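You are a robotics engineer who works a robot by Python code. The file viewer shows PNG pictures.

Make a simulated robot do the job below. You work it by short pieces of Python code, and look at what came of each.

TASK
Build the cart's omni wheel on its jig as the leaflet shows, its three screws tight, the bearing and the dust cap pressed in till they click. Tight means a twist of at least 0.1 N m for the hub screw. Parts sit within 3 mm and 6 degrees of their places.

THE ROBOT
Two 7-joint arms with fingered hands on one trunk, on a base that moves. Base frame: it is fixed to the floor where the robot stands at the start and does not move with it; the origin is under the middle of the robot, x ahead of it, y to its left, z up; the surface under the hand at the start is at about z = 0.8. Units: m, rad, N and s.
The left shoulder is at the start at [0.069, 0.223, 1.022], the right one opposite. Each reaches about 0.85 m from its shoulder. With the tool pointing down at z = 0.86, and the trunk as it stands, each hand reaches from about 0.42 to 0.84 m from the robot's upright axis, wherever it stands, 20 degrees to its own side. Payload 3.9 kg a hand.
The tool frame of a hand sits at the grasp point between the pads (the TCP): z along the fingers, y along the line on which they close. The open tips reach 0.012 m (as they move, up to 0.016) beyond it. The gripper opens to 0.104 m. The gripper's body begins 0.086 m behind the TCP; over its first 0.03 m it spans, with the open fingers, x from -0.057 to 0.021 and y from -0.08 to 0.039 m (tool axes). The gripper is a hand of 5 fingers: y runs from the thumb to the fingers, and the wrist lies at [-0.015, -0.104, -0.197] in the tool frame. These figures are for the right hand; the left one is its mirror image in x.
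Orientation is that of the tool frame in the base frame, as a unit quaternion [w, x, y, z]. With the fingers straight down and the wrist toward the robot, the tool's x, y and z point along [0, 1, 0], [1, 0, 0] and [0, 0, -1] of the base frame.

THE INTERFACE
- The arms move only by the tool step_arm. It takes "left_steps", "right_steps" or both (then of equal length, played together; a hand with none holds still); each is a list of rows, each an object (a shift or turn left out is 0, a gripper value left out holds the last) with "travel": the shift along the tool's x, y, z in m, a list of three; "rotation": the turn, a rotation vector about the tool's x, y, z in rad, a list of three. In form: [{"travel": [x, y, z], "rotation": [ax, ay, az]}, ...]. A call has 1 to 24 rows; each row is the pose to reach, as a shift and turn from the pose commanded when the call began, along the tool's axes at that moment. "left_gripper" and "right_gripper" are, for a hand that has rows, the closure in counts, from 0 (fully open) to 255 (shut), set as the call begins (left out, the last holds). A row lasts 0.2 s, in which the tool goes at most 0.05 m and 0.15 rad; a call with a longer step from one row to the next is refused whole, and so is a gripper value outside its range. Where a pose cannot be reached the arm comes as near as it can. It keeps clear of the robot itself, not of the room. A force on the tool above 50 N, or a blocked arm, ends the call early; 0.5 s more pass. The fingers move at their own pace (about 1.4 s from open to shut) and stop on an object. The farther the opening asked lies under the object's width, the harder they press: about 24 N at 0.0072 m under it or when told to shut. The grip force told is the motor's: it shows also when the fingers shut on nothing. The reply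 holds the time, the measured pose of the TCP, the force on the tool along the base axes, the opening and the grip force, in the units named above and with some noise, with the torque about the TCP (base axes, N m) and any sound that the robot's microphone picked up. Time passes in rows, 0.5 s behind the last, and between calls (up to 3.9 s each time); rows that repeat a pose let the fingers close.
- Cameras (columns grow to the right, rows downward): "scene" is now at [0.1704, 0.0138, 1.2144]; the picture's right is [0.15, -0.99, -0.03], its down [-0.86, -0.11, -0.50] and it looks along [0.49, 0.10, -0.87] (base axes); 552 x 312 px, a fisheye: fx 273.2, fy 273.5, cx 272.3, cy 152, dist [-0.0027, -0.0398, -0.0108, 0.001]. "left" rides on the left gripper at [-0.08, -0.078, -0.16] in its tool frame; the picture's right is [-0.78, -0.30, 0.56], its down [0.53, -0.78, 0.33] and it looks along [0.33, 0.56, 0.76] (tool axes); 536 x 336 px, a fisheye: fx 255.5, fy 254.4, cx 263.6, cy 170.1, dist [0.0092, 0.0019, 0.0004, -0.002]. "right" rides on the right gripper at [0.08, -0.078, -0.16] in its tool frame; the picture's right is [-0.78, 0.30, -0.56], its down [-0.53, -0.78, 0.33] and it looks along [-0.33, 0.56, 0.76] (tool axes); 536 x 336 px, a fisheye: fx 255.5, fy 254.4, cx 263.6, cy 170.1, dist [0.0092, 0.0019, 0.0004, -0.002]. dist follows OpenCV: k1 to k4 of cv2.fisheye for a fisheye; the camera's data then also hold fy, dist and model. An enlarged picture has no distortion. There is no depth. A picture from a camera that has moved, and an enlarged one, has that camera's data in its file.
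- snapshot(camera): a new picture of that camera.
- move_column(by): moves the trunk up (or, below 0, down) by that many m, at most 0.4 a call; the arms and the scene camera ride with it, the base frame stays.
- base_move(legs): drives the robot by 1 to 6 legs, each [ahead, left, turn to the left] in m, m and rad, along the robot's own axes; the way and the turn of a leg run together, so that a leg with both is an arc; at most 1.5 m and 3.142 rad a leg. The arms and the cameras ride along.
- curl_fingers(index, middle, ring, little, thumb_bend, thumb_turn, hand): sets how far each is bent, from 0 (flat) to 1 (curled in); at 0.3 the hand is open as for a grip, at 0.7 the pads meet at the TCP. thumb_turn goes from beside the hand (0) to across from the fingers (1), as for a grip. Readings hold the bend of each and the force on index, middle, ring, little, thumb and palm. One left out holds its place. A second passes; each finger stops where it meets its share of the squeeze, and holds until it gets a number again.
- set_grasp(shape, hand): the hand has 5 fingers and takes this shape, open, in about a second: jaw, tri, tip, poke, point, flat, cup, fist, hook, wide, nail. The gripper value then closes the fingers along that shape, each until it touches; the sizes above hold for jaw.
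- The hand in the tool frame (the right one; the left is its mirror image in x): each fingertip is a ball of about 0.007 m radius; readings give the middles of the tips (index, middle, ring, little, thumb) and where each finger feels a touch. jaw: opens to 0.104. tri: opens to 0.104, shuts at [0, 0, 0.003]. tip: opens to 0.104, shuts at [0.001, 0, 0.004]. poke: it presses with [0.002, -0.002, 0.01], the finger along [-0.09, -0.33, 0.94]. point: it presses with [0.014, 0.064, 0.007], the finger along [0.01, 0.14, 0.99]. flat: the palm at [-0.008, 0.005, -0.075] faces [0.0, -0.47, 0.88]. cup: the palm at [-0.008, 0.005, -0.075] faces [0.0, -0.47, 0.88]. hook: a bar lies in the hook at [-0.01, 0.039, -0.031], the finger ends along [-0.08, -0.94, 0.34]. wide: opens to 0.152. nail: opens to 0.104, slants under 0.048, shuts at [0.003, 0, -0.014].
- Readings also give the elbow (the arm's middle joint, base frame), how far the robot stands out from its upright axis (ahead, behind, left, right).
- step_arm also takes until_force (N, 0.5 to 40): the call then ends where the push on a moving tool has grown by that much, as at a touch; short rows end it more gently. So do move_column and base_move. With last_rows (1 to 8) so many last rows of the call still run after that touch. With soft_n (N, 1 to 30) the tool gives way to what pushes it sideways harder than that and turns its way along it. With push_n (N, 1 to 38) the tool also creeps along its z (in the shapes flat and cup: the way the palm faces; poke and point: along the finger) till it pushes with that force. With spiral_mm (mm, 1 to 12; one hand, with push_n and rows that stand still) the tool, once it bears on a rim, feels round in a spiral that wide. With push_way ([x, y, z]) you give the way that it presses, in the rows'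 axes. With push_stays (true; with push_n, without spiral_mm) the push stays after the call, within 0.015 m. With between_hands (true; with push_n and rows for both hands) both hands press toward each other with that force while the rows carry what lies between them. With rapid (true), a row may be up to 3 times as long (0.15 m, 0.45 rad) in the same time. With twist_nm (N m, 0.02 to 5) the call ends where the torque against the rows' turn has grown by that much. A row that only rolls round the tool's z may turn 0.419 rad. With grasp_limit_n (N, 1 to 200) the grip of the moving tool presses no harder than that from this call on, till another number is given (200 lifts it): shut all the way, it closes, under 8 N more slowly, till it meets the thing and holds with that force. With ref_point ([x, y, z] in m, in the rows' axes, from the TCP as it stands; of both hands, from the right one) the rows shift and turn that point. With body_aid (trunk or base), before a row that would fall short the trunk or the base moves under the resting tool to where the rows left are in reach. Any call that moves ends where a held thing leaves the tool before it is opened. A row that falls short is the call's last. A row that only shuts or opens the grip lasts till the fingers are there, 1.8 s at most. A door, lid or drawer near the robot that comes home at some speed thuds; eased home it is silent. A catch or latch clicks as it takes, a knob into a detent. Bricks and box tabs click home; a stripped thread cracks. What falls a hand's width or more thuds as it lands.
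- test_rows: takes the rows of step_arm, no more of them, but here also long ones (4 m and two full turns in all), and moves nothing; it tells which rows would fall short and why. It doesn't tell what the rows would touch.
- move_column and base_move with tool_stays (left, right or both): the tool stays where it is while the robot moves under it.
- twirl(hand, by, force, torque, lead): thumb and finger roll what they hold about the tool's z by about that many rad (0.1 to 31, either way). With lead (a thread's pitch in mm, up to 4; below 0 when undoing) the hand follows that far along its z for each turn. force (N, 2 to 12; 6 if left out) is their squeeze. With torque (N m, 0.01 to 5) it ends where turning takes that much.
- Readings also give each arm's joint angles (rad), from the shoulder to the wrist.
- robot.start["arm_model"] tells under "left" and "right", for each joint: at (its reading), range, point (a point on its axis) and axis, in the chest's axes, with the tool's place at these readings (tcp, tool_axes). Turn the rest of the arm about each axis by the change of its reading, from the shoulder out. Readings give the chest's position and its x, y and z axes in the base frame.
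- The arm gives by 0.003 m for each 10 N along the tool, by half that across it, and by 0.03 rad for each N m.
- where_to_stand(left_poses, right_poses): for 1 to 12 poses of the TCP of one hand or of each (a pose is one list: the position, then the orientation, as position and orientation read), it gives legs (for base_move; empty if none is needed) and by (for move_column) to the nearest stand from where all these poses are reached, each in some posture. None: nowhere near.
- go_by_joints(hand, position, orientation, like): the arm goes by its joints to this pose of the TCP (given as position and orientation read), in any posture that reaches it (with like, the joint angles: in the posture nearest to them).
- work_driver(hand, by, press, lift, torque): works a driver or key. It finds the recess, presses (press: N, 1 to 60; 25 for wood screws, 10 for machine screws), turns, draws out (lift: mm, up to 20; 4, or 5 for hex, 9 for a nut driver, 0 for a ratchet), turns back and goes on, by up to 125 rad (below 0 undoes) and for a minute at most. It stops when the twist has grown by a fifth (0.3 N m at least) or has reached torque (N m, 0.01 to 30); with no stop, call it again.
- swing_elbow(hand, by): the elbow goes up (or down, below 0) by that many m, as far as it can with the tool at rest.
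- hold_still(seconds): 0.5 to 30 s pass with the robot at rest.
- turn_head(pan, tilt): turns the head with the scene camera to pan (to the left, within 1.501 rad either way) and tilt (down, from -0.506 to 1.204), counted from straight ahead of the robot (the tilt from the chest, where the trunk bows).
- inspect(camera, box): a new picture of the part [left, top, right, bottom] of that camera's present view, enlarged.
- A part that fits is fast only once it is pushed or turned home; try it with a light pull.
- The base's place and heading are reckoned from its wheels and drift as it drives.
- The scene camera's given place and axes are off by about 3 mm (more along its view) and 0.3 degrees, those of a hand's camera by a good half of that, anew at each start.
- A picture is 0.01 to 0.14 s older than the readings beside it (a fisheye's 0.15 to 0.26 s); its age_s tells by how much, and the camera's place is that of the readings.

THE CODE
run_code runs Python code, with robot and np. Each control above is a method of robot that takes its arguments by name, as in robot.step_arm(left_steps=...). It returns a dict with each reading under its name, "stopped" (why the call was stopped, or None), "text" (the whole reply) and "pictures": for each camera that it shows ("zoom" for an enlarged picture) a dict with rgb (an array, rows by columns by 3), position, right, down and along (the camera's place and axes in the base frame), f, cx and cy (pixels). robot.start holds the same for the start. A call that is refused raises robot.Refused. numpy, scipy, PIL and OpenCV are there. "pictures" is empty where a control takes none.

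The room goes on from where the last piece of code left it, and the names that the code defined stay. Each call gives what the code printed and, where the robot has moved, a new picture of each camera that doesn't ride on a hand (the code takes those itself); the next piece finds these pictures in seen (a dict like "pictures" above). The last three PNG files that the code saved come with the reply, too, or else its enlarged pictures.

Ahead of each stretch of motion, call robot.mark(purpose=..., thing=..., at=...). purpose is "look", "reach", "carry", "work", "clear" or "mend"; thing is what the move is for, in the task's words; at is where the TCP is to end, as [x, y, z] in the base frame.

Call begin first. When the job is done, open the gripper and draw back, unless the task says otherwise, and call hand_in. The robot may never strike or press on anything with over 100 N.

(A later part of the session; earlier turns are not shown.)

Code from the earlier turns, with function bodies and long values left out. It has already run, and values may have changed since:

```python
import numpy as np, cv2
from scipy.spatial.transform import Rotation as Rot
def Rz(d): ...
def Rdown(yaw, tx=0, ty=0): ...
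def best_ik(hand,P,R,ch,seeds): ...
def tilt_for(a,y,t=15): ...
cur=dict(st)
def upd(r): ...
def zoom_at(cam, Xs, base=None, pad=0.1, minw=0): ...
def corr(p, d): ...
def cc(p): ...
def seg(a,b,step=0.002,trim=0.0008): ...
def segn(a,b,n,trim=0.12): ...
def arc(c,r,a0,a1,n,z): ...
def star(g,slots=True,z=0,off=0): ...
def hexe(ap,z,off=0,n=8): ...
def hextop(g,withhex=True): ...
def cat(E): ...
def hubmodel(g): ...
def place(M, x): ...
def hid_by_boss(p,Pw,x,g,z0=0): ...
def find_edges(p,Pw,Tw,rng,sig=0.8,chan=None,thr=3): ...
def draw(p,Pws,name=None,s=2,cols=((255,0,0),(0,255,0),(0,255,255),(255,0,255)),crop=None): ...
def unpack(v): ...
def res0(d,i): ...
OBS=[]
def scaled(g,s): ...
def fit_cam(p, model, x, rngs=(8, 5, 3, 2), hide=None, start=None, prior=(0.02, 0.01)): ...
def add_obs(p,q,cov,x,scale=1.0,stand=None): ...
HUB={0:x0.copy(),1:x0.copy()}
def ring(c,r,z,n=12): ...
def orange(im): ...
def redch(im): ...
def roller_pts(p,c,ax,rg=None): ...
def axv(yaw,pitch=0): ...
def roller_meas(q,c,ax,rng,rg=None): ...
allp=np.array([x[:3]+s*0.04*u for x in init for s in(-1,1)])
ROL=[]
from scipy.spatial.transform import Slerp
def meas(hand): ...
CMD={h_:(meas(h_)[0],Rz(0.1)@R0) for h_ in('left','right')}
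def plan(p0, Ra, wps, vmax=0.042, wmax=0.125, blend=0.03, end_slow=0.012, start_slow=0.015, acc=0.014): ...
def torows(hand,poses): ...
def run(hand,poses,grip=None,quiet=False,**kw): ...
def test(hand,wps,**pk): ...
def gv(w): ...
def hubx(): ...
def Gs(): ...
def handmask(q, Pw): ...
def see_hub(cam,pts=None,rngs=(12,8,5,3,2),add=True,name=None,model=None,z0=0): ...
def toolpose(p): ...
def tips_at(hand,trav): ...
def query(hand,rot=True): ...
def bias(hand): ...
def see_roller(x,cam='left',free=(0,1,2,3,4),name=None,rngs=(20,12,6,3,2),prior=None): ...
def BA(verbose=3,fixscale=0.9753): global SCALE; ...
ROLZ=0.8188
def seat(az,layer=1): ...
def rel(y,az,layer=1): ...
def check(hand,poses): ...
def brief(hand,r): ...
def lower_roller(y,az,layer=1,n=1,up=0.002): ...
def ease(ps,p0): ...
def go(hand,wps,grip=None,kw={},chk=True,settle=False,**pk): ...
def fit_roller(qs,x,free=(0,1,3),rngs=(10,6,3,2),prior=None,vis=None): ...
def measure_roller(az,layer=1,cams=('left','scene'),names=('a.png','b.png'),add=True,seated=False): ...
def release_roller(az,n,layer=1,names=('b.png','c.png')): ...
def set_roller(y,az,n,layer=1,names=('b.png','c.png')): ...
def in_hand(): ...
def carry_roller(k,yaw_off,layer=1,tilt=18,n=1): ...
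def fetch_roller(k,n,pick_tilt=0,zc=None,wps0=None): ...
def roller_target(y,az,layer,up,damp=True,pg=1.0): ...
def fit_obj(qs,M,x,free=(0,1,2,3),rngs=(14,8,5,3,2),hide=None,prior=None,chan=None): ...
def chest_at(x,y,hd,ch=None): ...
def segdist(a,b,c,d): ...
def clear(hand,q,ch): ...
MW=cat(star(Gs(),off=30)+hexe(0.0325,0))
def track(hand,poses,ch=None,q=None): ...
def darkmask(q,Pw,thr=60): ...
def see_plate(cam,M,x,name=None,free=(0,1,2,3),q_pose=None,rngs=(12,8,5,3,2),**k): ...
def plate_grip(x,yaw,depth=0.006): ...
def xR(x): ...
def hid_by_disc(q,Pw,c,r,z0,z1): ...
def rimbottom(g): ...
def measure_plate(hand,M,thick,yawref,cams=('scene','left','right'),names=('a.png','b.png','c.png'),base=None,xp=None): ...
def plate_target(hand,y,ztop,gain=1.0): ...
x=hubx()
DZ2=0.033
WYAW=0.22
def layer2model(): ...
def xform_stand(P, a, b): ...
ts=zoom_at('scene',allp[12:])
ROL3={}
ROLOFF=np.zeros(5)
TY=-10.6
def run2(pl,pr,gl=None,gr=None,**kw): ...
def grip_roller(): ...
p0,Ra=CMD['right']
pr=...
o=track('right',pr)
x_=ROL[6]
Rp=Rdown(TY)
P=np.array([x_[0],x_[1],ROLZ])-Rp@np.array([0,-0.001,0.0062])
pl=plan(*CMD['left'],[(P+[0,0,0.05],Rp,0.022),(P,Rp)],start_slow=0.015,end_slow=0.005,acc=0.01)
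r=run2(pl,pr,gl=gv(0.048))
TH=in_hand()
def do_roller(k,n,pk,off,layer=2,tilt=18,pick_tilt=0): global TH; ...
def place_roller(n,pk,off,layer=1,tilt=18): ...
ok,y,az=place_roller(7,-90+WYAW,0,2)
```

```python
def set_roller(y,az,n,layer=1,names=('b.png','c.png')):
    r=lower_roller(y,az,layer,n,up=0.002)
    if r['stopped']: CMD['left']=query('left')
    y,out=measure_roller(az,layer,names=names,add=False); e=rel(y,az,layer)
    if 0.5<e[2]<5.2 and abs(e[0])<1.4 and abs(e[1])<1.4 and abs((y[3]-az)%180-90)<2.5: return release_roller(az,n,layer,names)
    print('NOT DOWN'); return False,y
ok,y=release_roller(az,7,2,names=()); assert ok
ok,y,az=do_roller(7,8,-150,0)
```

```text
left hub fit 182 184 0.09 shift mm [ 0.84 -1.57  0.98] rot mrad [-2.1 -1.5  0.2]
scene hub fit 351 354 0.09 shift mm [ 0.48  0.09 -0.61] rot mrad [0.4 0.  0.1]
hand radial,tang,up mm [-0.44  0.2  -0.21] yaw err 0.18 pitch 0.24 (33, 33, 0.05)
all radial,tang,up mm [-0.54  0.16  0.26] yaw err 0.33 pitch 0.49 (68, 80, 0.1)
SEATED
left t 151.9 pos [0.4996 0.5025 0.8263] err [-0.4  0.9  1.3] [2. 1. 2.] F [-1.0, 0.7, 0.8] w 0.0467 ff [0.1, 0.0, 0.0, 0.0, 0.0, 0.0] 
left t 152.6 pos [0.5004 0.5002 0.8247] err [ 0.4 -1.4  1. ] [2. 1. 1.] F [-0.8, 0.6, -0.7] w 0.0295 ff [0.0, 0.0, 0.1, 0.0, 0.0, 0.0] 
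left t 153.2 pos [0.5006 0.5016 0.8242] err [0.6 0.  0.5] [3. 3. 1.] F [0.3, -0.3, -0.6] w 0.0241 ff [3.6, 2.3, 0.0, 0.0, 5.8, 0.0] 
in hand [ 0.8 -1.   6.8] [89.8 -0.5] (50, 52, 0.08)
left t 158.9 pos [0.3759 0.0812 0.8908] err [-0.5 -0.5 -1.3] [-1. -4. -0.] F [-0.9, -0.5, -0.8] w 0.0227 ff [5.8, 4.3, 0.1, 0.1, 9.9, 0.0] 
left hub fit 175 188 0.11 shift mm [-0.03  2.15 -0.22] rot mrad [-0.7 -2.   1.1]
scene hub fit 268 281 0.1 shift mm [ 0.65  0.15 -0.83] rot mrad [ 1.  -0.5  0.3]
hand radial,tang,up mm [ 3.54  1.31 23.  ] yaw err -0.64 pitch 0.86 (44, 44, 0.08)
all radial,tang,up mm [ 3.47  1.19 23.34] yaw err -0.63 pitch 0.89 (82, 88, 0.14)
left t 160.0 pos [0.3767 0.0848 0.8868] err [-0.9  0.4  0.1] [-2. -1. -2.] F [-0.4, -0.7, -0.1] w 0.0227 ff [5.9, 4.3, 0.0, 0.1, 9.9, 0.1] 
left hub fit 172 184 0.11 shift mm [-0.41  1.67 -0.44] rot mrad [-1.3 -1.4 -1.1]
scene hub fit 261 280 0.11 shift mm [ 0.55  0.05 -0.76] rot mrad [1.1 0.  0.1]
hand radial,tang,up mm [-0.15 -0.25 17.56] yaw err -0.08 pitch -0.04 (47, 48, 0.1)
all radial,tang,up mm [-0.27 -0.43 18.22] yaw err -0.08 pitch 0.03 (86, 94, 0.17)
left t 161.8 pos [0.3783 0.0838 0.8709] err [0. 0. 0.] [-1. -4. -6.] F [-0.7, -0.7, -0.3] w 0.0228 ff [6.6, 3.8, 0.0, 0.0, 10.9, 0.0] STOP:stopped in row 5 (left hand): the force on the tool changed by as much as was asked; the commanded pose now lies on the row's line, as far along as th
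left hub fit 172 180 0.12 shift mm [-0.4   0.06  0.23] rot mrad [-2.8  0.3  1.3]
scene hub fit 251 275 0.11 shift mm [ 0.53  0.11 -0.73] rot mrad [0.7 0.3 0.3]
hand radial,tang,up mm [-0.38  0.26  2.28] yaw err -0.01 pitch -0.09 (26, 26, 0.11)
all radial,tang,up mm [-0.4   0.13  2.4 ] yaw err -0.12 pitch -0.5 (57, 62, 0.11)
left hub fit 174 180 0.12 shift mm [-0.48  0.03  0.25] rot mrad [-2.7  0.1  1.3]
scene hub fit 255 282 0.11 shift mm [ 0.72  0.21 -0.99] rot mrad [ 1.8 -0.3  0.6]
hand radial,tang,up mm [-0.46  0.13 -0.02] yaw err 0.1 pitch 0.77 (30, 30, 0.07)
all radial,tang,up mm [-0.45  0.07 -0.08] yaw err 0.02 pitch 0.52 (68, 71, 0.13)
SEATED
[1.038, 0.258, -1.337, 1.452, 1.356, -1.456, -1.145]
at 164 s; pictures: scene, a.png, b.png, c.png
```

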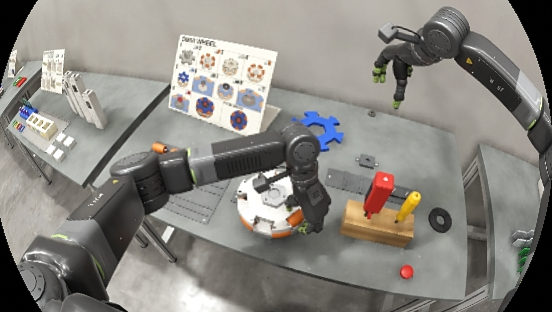

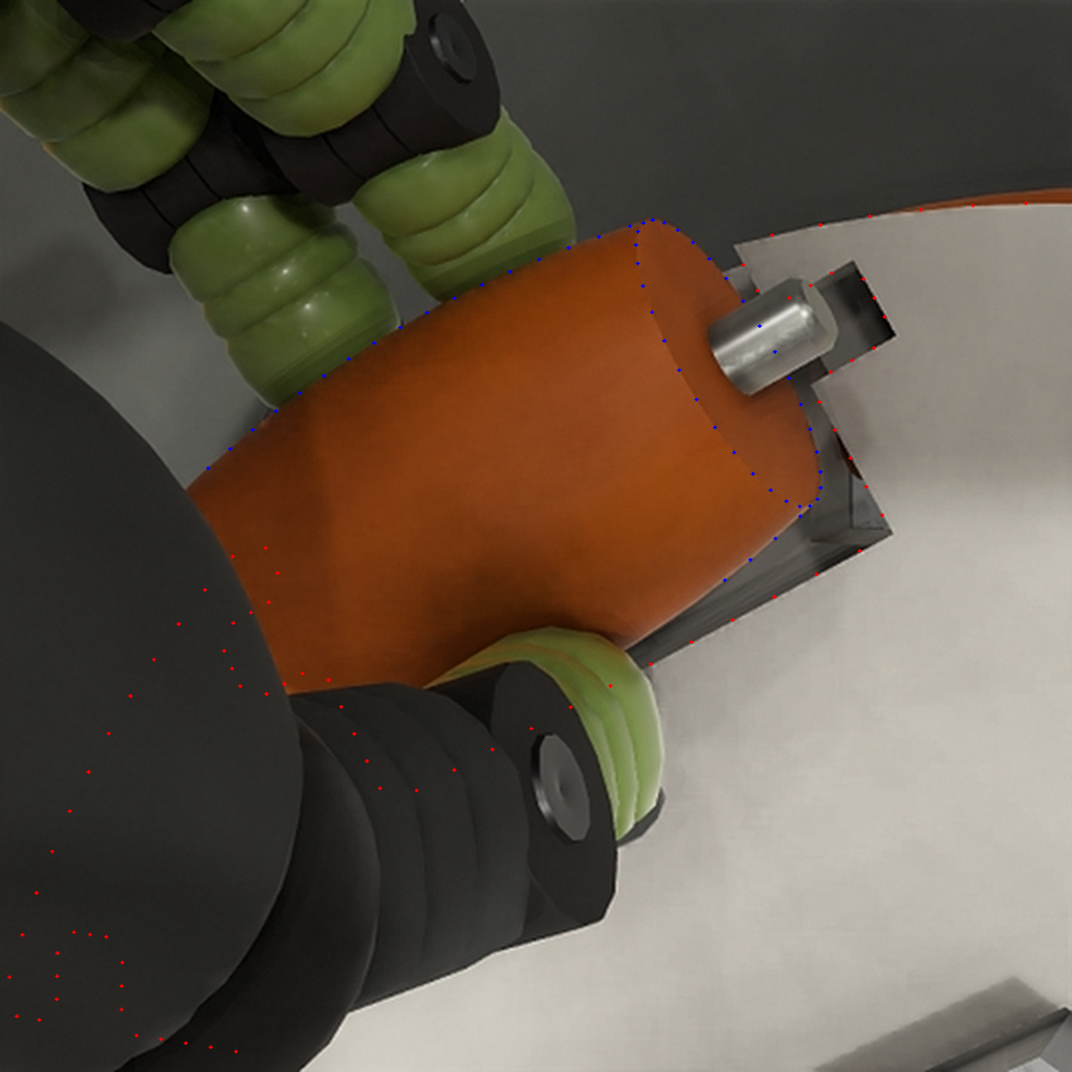

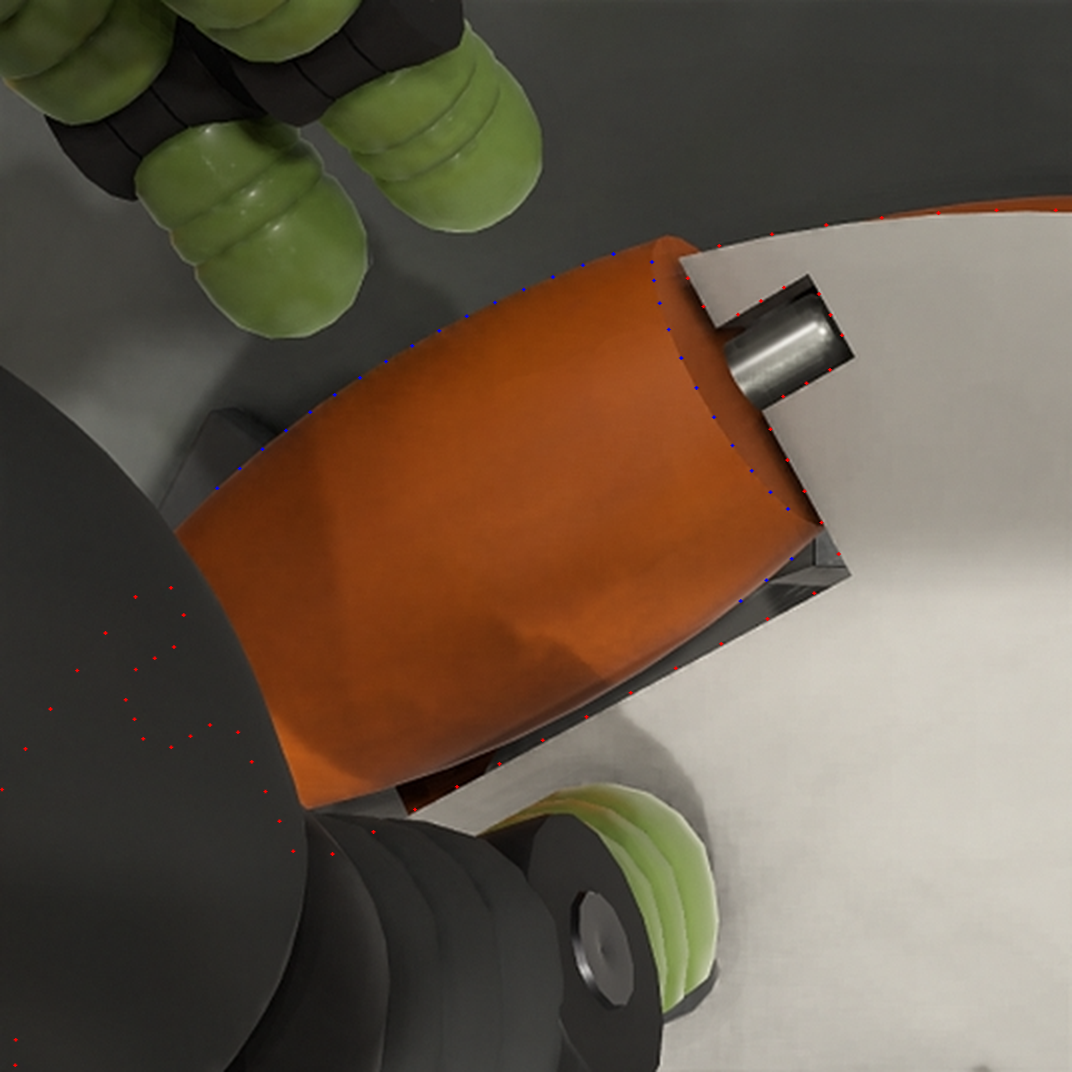

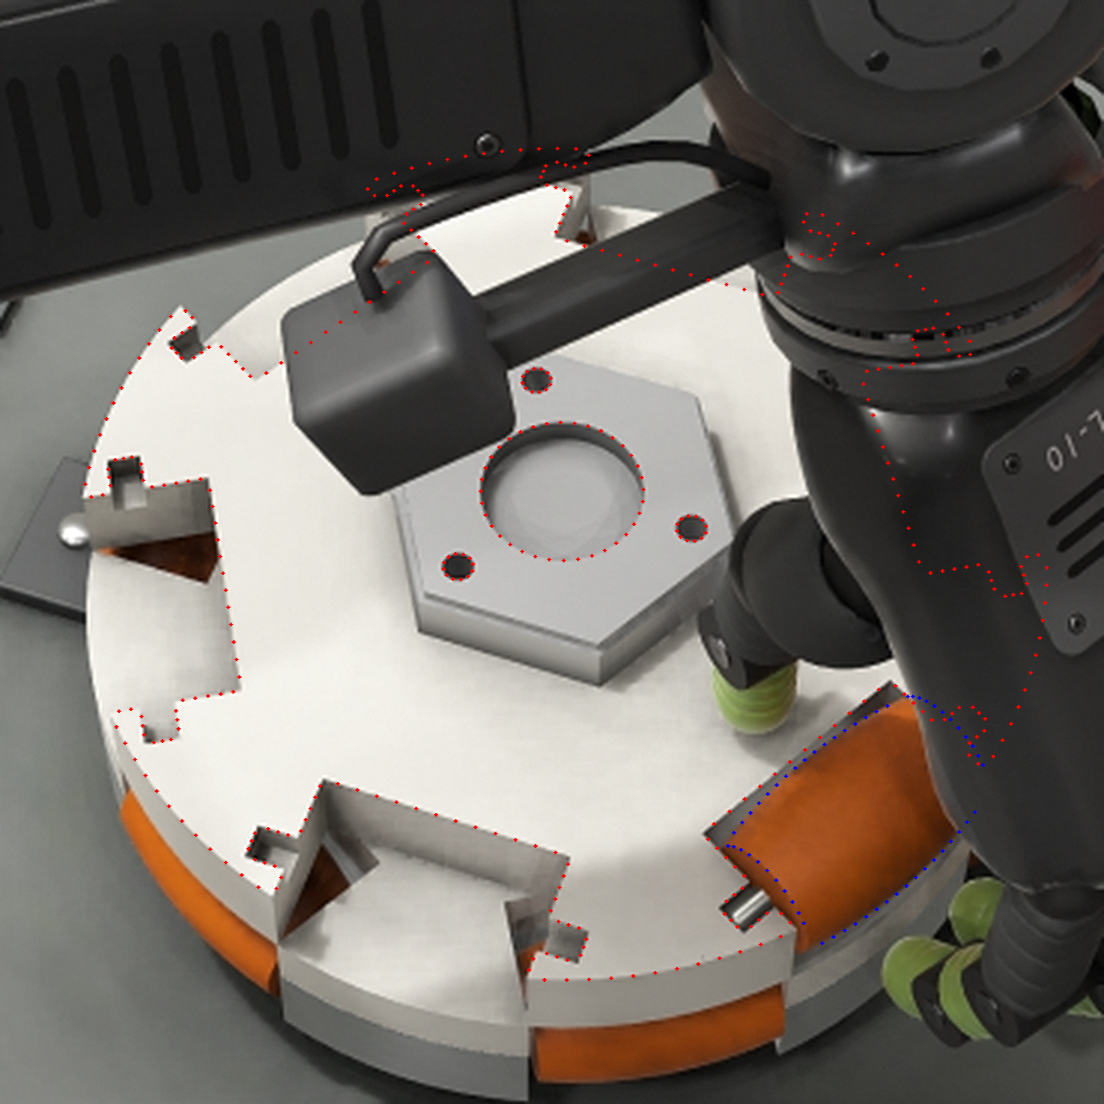

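```python
BA(verbose=0)
def grip_roller():
    r=run('left',[CMD['left']],grip=255,grasp_limit_n=10)
    if cur['left_finger forces'][4]<4: r=upd(robot.hold_still(seconds=0.5)); brief('left',r)
    ff=cur['left_finger forces']; assert 0.02<cur['left_grip_width']<0.03 and min(ff[0],ff[1],ff[4])>1,(ff,cur['left_grip_width'])
ROLZ=0.8183
ok,y,az=do_roller(8,9,-30,0)
if ok: ok,y,az=do_roller(9,10,30,0)
```

```text
hub [ 0.4338  0.1489  0.834  19.4985] sd [0.5 0.5 0.7]
left t 168.4 pos [0.5751 0.49   0.8238] err [ 1.3  2.  -0.7] [ 2.  1. -2.] F [-0.1, 0.1, 0.2] w 0.0458 ff [0.0, 0.1, 0.0, 0.1, 0.0, 0.0] 
left t 170.4 pos [0.5767 0.4873 0.8235] err [ 2.9 -0.7 -1. ] [ 3.  3. -2.] F [0.3, -0.1, 0.5] w 0.0227 ff [6.2, 4.3, 0.0, 0.0, 10.8, 0.0] 
in hand [ 0.  -1.8  4.9] [87.2  0.2] (49, 51, 0.06)
left t 174.5 pos [0.5224 0.1333 0.8902] err [1.8 0.1 0. ] [-1.  1.  0.] F [0.2, 0.6, -0.1] w 0.0226 ff [6.0, 4.0, 0.1, 0.0, 10.0, 0.0] 
left hub fit 190 192 0.08 shift mm [ 0.58  2.03 -0.59] rot mrad [ 2.4 -1.7 -0.4]
scene hub fit 337 341 0.1 shift mm [-0.53 -0.72  0.65] rot mrad [-0.3  0.1 -0.6]
hand radial,tang,up mm [ 0.98 -1.75 22.37] yaw err -2.84 pitch -0.98 (50, 51, 0.05)
all radial,tang,up mm [ 0.82 -2.01 23.37] yaw err -2.68 pitch -0.78 (109, 121, 0.2)
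left t 175.4 pos [0.5196 0.1346 0.8845] err [-0.7 -0.1 -0.3] [ 3.  6. -0.] F [-0.6, 0.4, 0.1] w 0.0226 ff [6.2, 4.0, 0.0, 0.1, 10.0, 0.1] 
left hub fit 187 192 0.11 shift mm [-0.05 -1.49 -0.61] rot mrad [ 0.7 -1.4  1.2]
scene hub fit 332 334 0.1 shift mm [-0.5  -0.69  0.64] rot mrad [-0.3  0.1 -0.6]
hand radial,tang,up mm [-1.15  1.   17.57] yaw err -0.32 pitch -0.18 (49, 50, 0.07)
all radial,tang,up mm [-1.29  0.74 18.47] yaw err -0.14 pitch -0.01 (106, 118, 0.22)
left t 177.1 pos [0.5222 0.134  0.8708] err [0. 0. 0.] [ 3.  6. -3.] F [-0.3, -1.0, 1.7] w 0.0226 ff [6.1, 4.0, 0.0, 0.0, 10.9, 0.1] STOP:stopped in row 5 (left hand): the force on the tool changed by as much as was asked; the commanded pose now lies on the row's line, as far along as th
left hub fit 190 192 0.08 shift mm [-1.01  1.1   0.41] rot mrad [ 1.1 -1.  -0.4]
scene hub fit 319 321 0.1 shift mm [-0.31 -0.65  0.57] rot mrad [-0.5  0.1 -0.5]
hand radial,tang,up mm [0.44 0.86 3.4 ] yaw err -0.33 pitch 1.9 (35, 35, 0.09)
all radial,tang,up mm [0.29 0.69 4.3 ] yaw err -0.07 pitch 2.33 (75, 82, 0.18)
left hub fit 183 184 0.08 shift mm [-0.99  1.04  0.4 ] rot mrad [ 1.1 -0.7 -0.5]
scene hub fit 313 318 0.1 shift mm [ 0.46 -0.32 -0.52] rot mrad [ 0.1 -0.4 -0.4]
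hand radial,tang,up mm [-0.43  0.98 -0.18] yaw err 0.08 pitch 0.32 (35, 35, 0.09)
all radial,tang,up mm [-0.51  0.87  0.29] yaw err 0.2 pitch 0.48 (67, 68, 0.11)
SEATED
[1.002, 0.234, -1.121, 1.199, 0.726, -1.374, 0.709]
left t 183.4 pos [0.4413 0.5942 0.824 ] err [ 0.6  0.3 -0.5] [-4.  2.  1.] F [0.3, 0.4, 0.2] w 0.0476 ff [0.0, 0.0, 0.0, 0.0, 0.0, 0.0] 
left t 184.9 pos [0.4414 0.5941 0.8243] err [ 0.7  0.2 -0.2] [-4.  2.  1.] F [-0.1, -0.2, 1.0] w 0.0245 ff [1.3, 3.4, 0.0, 0.0, 5.4, 0.0] 
in hand [ 1.5 -0.8  6.2] [90.1  1.3] (47, 50, 0.07)
left t 189.2 pos [0.4917 0.2156 0.8912] err [ 0.1  0.7 -0.4] [ 0.  2. -0.] F [-0.3, 0.8, -0.3] w 0.0239 ff [3.6, 5.9, 0.1, 0.0, 9.5, 0.0] 
left hub fit 199 201 0.09 shift mm [-0.19  1.39  0.21] rot mrad [ 0.9 -0.7 -0.5]
scene hub fit 294 298 0.11 shift mm [ 0.48 -0.23 -0.51] rot mrad [ 0.1 -0.3 -0.4]
hand radial,tang,up mm [-0.22  2.8  19.52] yaw err 4.42 pitch 1.77 (34, 34, 0.13)
all radial,tang,up mm [-0.27  2.59 20.35] yaw err 4.25 pitch 1.6 (69, 92, 0.28)
left t 190.2 pos [0.4937 0.2152 0.8899] err [0.6 1.5 0.6] [ 3.  3. -0.] F [-0.8, -0.5, -0.6] w 0.0239 ff [3.4, 5.9, 0.0, 0.0, 9.5, 0.0] 
left hub fit 187 191 0.09 shift mm [ 0.3  -0.7  -1.08] rot mrad [-1.1  0.7 -0.7]
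scene hub fit 295 300 0.11 shift mm [ 0.5  -0.37 -0.47] rot mrad [ 0.3 -0.  -0.3]
hand radial,tang,up mm [-0.05  2.38 16.93] yaw err 0.17 pitch 0.43 (34, 38, 0.11)
all radial,tang,up mm [-0.22  2.13 17.89] yaw err 0.41 pitch 0.39 (87, 98, 0.19)
left t 191.5 pos [0.4929 0.2135 0.8835] err [0. 0. 0.] [ 4. -1. -2.] F [0.1, -0.1, -0.3] w 0.0238 ff [3.4, 5.8, 0.0, 0.1, 9.1, 0.0] STOP:stopped in row 4 (left hand): the force on the tool changed by as much as was asked; the commanded pose now lies on the row's line, as far along as th
left hub fit 181 190 0.11 shift mm [-0.03  0.15  0.19] rot mrad [-0.   1.2 -0.7]
scene hub fit 295 300 0.11 shift mm [ 0.61 -0.43 -0.56] rot mrad [ 0.1  0.2 -0.4]
hand radial,tang,up mm [-0.3   0.3  11.53] yaw err -0.45 pitch -5.43 (34, 36, 0.12)
all radial,tang,up mm [-0.42  0.16 12.19] yaw err -0.31 pitch -5.29 (63, 79, 0.15)
NOT DOWN
[0.874, 0.393, -0.983, 1.475, 0.56, -1.707, 1.574]
at 191 s; pictures: scene, a.png, b.png, c.png
```

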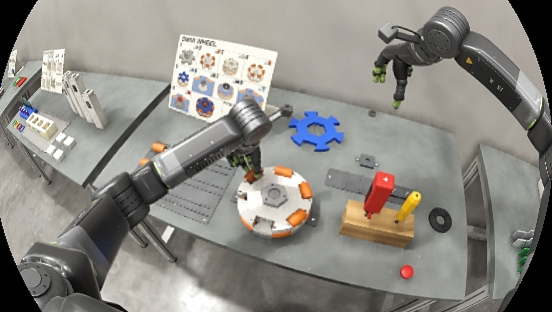

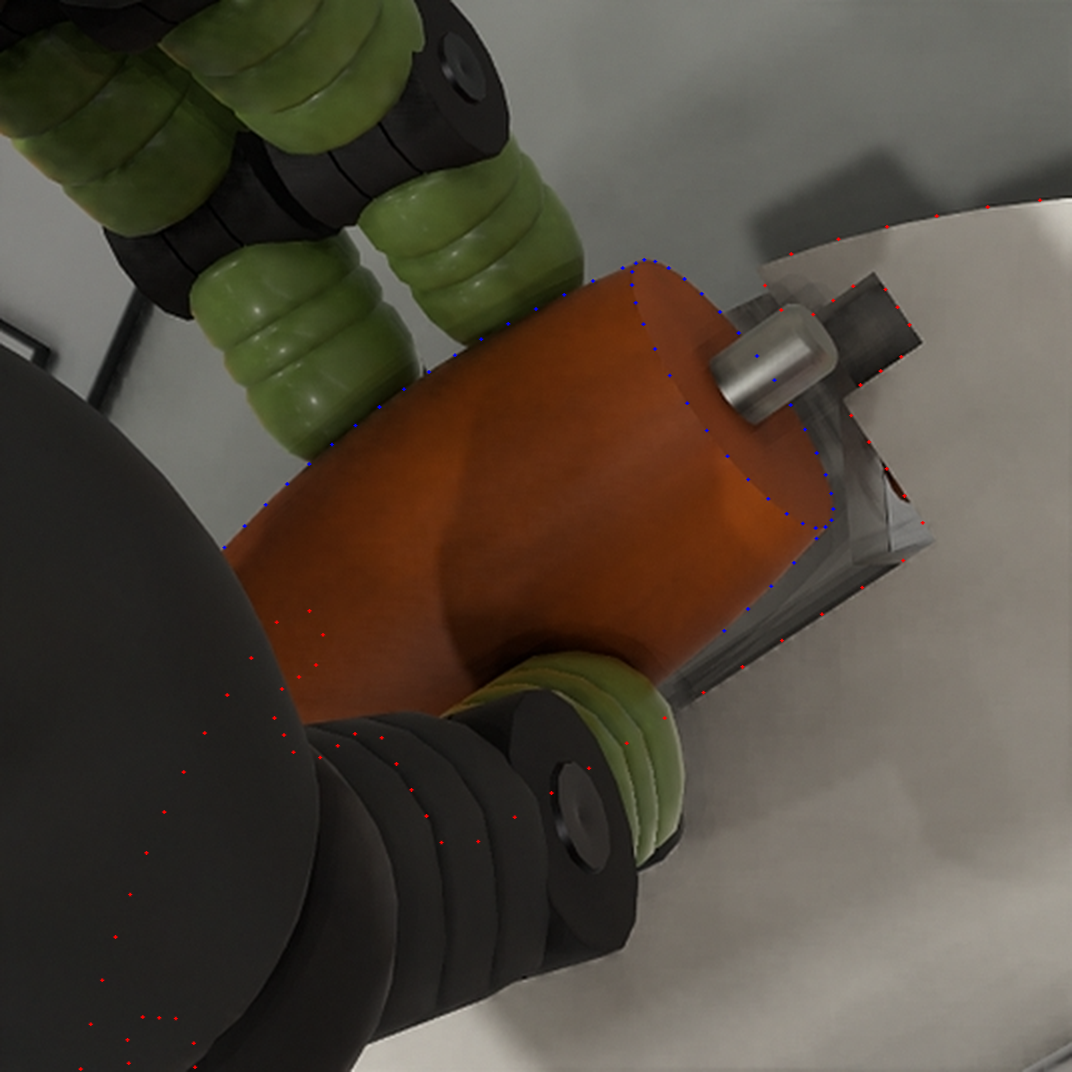

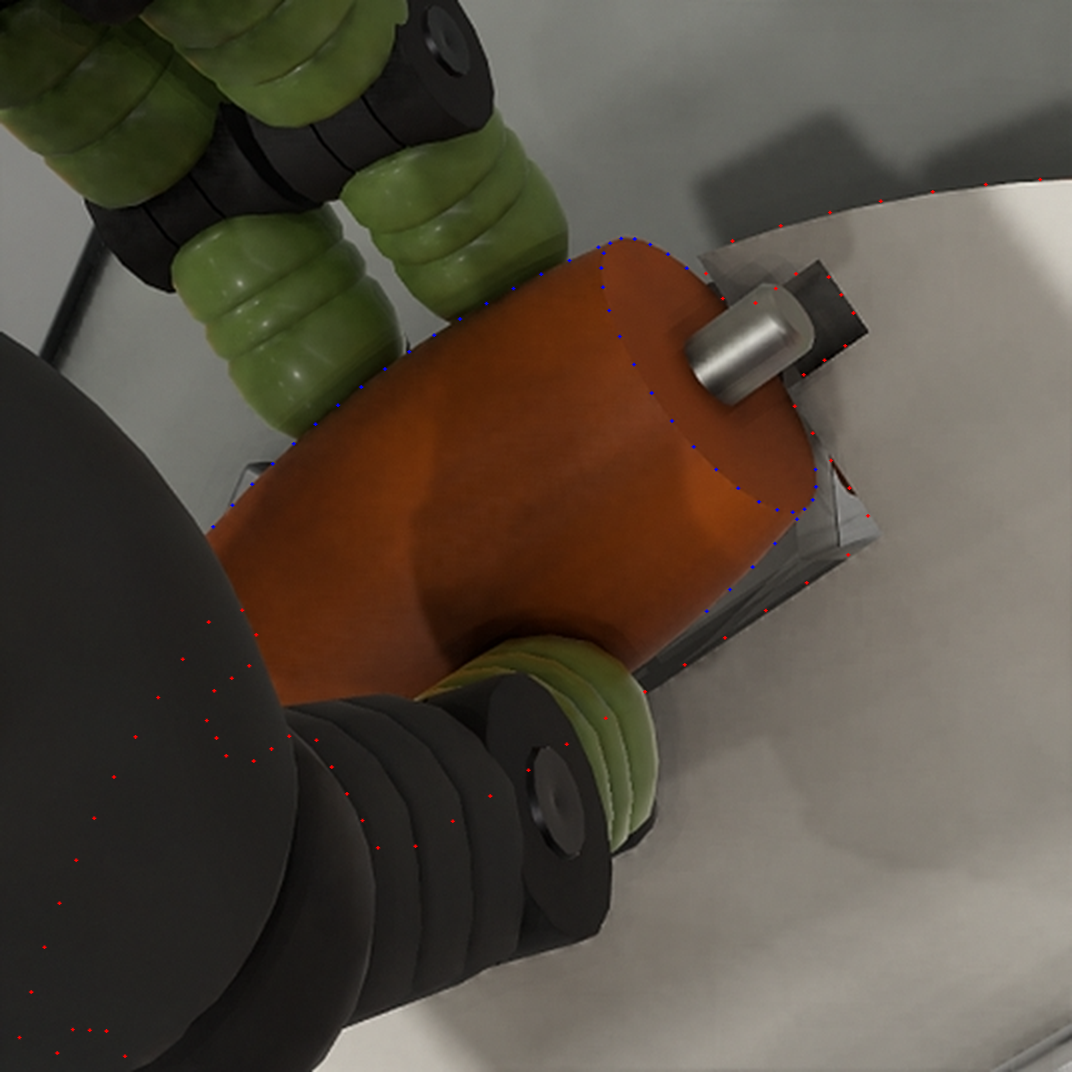

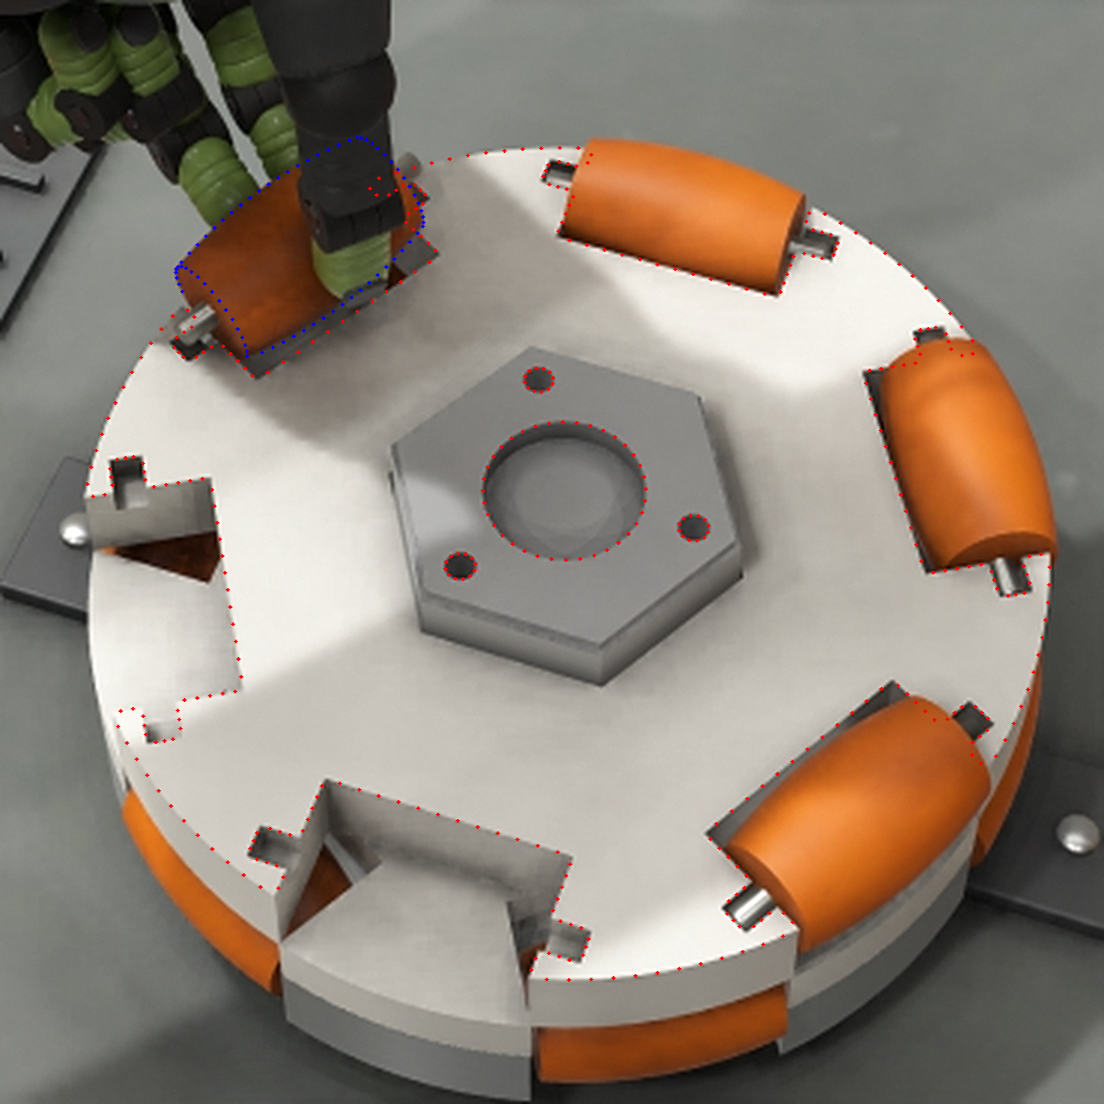

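```python
print(az, y, CMD['left'][0], meas('left')[0])
end,Rn=roller_target(y,az,2,0.002,damp=False,pg=0.55)
tg=np.array([-np.sin(np.radians(az)),np.cos(np.radians(az)),0])
end=end+0.0004*tg
print(end)
robot.mark(purpose='mend',thing='roller',at=(end+[0,0,0.0155]).tolist())
go('left',[(end+[0,0,0.0155],Rn)],settle=True,chk=False)
y,out=measure_roller(az,2,add=False)
print(y,out)
```

```text
49.71853840222295 [  0.4884   0.2135   0.8752 139.4121  -5.2904] [0.4941 0.2127 0.8839] [0.4929 0.2135 0.8835]
[0.4944 0.213  0.8736]
left t 192.5 pos [0.4942 0.2146 0.8897] err [-0.2  1.6  0.6] [-2. -1. -2.] F [-0.4, 1.0, -0.8] w 0.0238 ff [3.7, 5.5, 0.0, 0.0, 9.3, 0.1] 
left hub fit 182 187 0.1 shift mm [1.52 0.62 0.25] rot mrad [-1.4 -2.9  0.4]
scene hub fit 291 297 0.11 shift mm [ 0.47 -0.29 -0.49] rot mrad [ 0.  -0.3 -0.4]
hand radial,tang,up mm [-0.7  -0.25 16.6 ] yaw err 0.9 pitch -2.09 (39, 41, 0.07)
all radial,tang,up mm [-0.83 -0.46 17.32] yaw err 0.99 pitch -1.94 (75, 92, 0.24)
[  0.4886   0.2128   0.8803 140.7088  -1.9404] {'good': True}
at 193 s; pictures: scene, a.png, b.png
```

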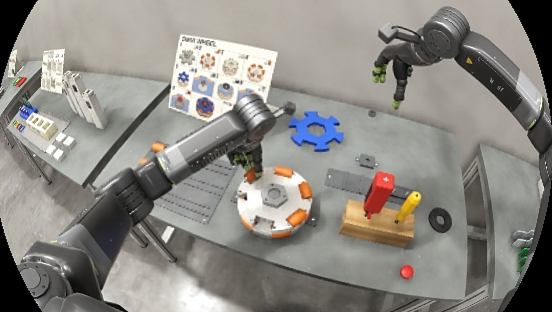

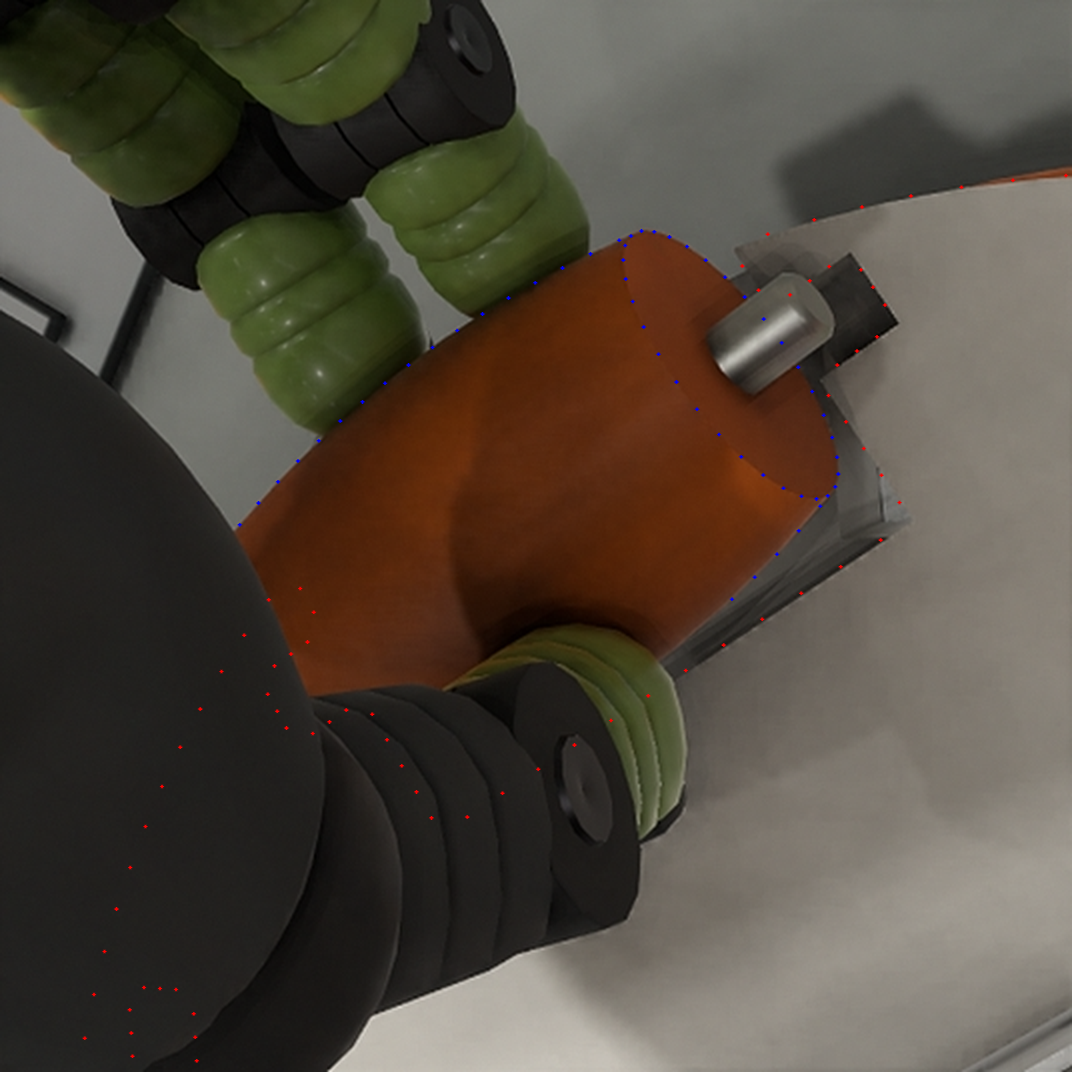

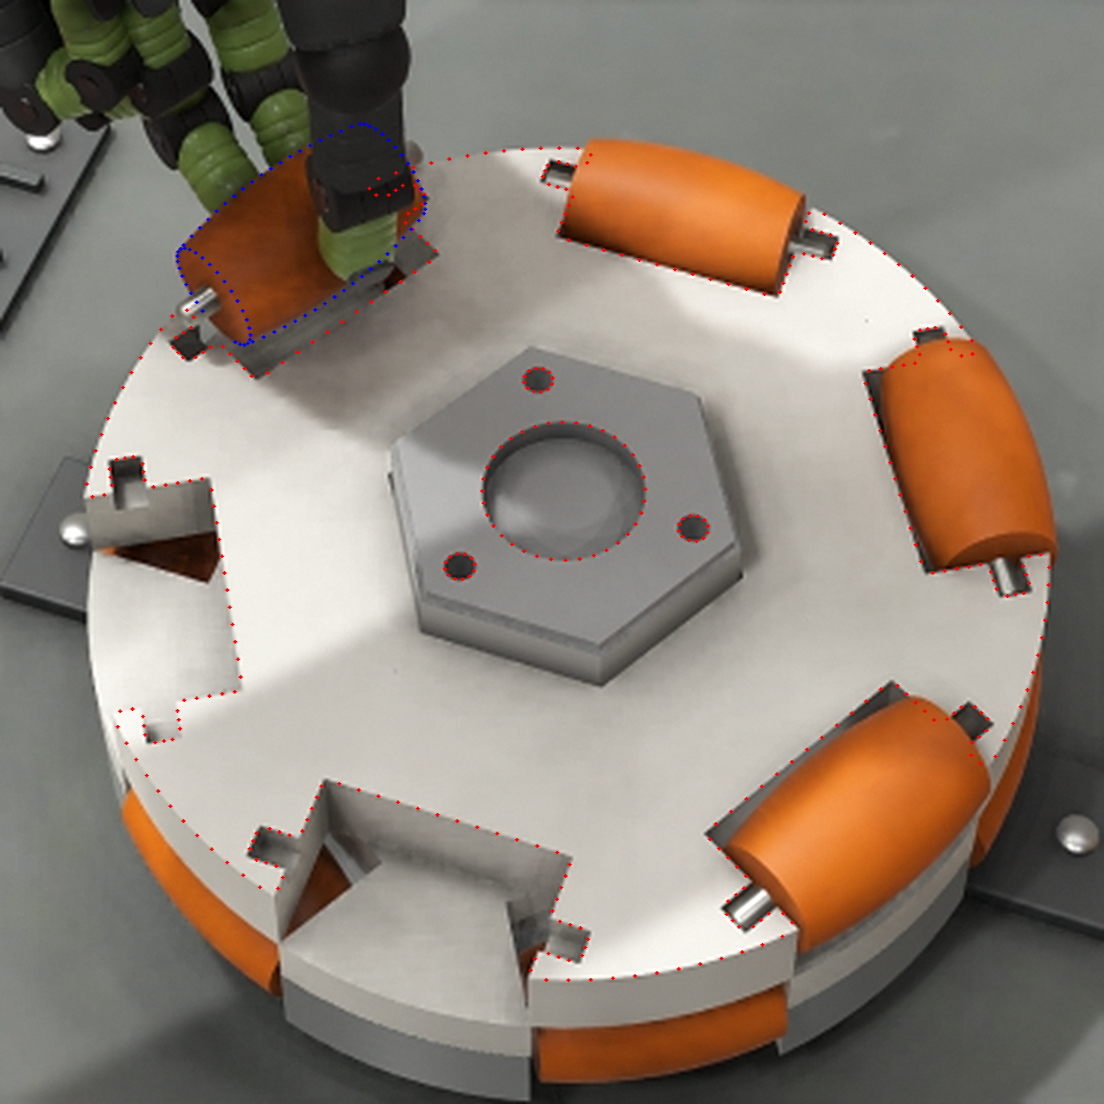

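```python
import inspect as _i
y2=y.copy(); y2[:3]-=0.0004*tg; y2[4]*=0.6
ok,y=set_roller(y2,az,10,2)
```

```text
left t 193.7 pos [0.4941 0.2136 0.8733] err [-0.3 -0.1 -0.4] [4. 4. 4.] F [0.4, -0.4, 0.7] w 0.0239 ff [3.7, 5.5, 0.1, 0.0, 9.1, 0.0] 
left hub fit 188 197 0.09 shift mm [ 0.43  0.08 -0.13] rot mrad [-0.1 -0.1 -2.2]
scene hub fit 286 295 0.11 shift mm [-0.42 -0.74  0.61] rot mrad [ 0.1  0.2 -0.5]
hand radial,tang,up mm [-0.27  1.24  3.86] yaw err 0.75 pitch 1.08 (21, 22, 0.11)
all radial,tang,up mm [-0.32  0.99  4.1 ] yaw err 0.61 pitch 0.67 (43, 54, 0.17)
left hub fit 176 182 0.09 shift mm [0.42 0.04 0.91] rot mrad [-0.4 -0.  -2.1]
scene hub fit 277 288 0.1 shift mm [ 0.51 -0.33 -0.51] rot mrad [ 0.2 -0.4 -0.4]
hand radial,tang,up mm [-0.65  1.11  0.66] yaw err 0.31 pitch 1.08 (26, 26, 0.12)
all radial,tang,up mm [-0.6   1.02  0.53] yaw err 0.13 pitch 0.68 (43, 45, 0.09)
SEATED
at 195 s; pictures: scene, b.png, c.png
```

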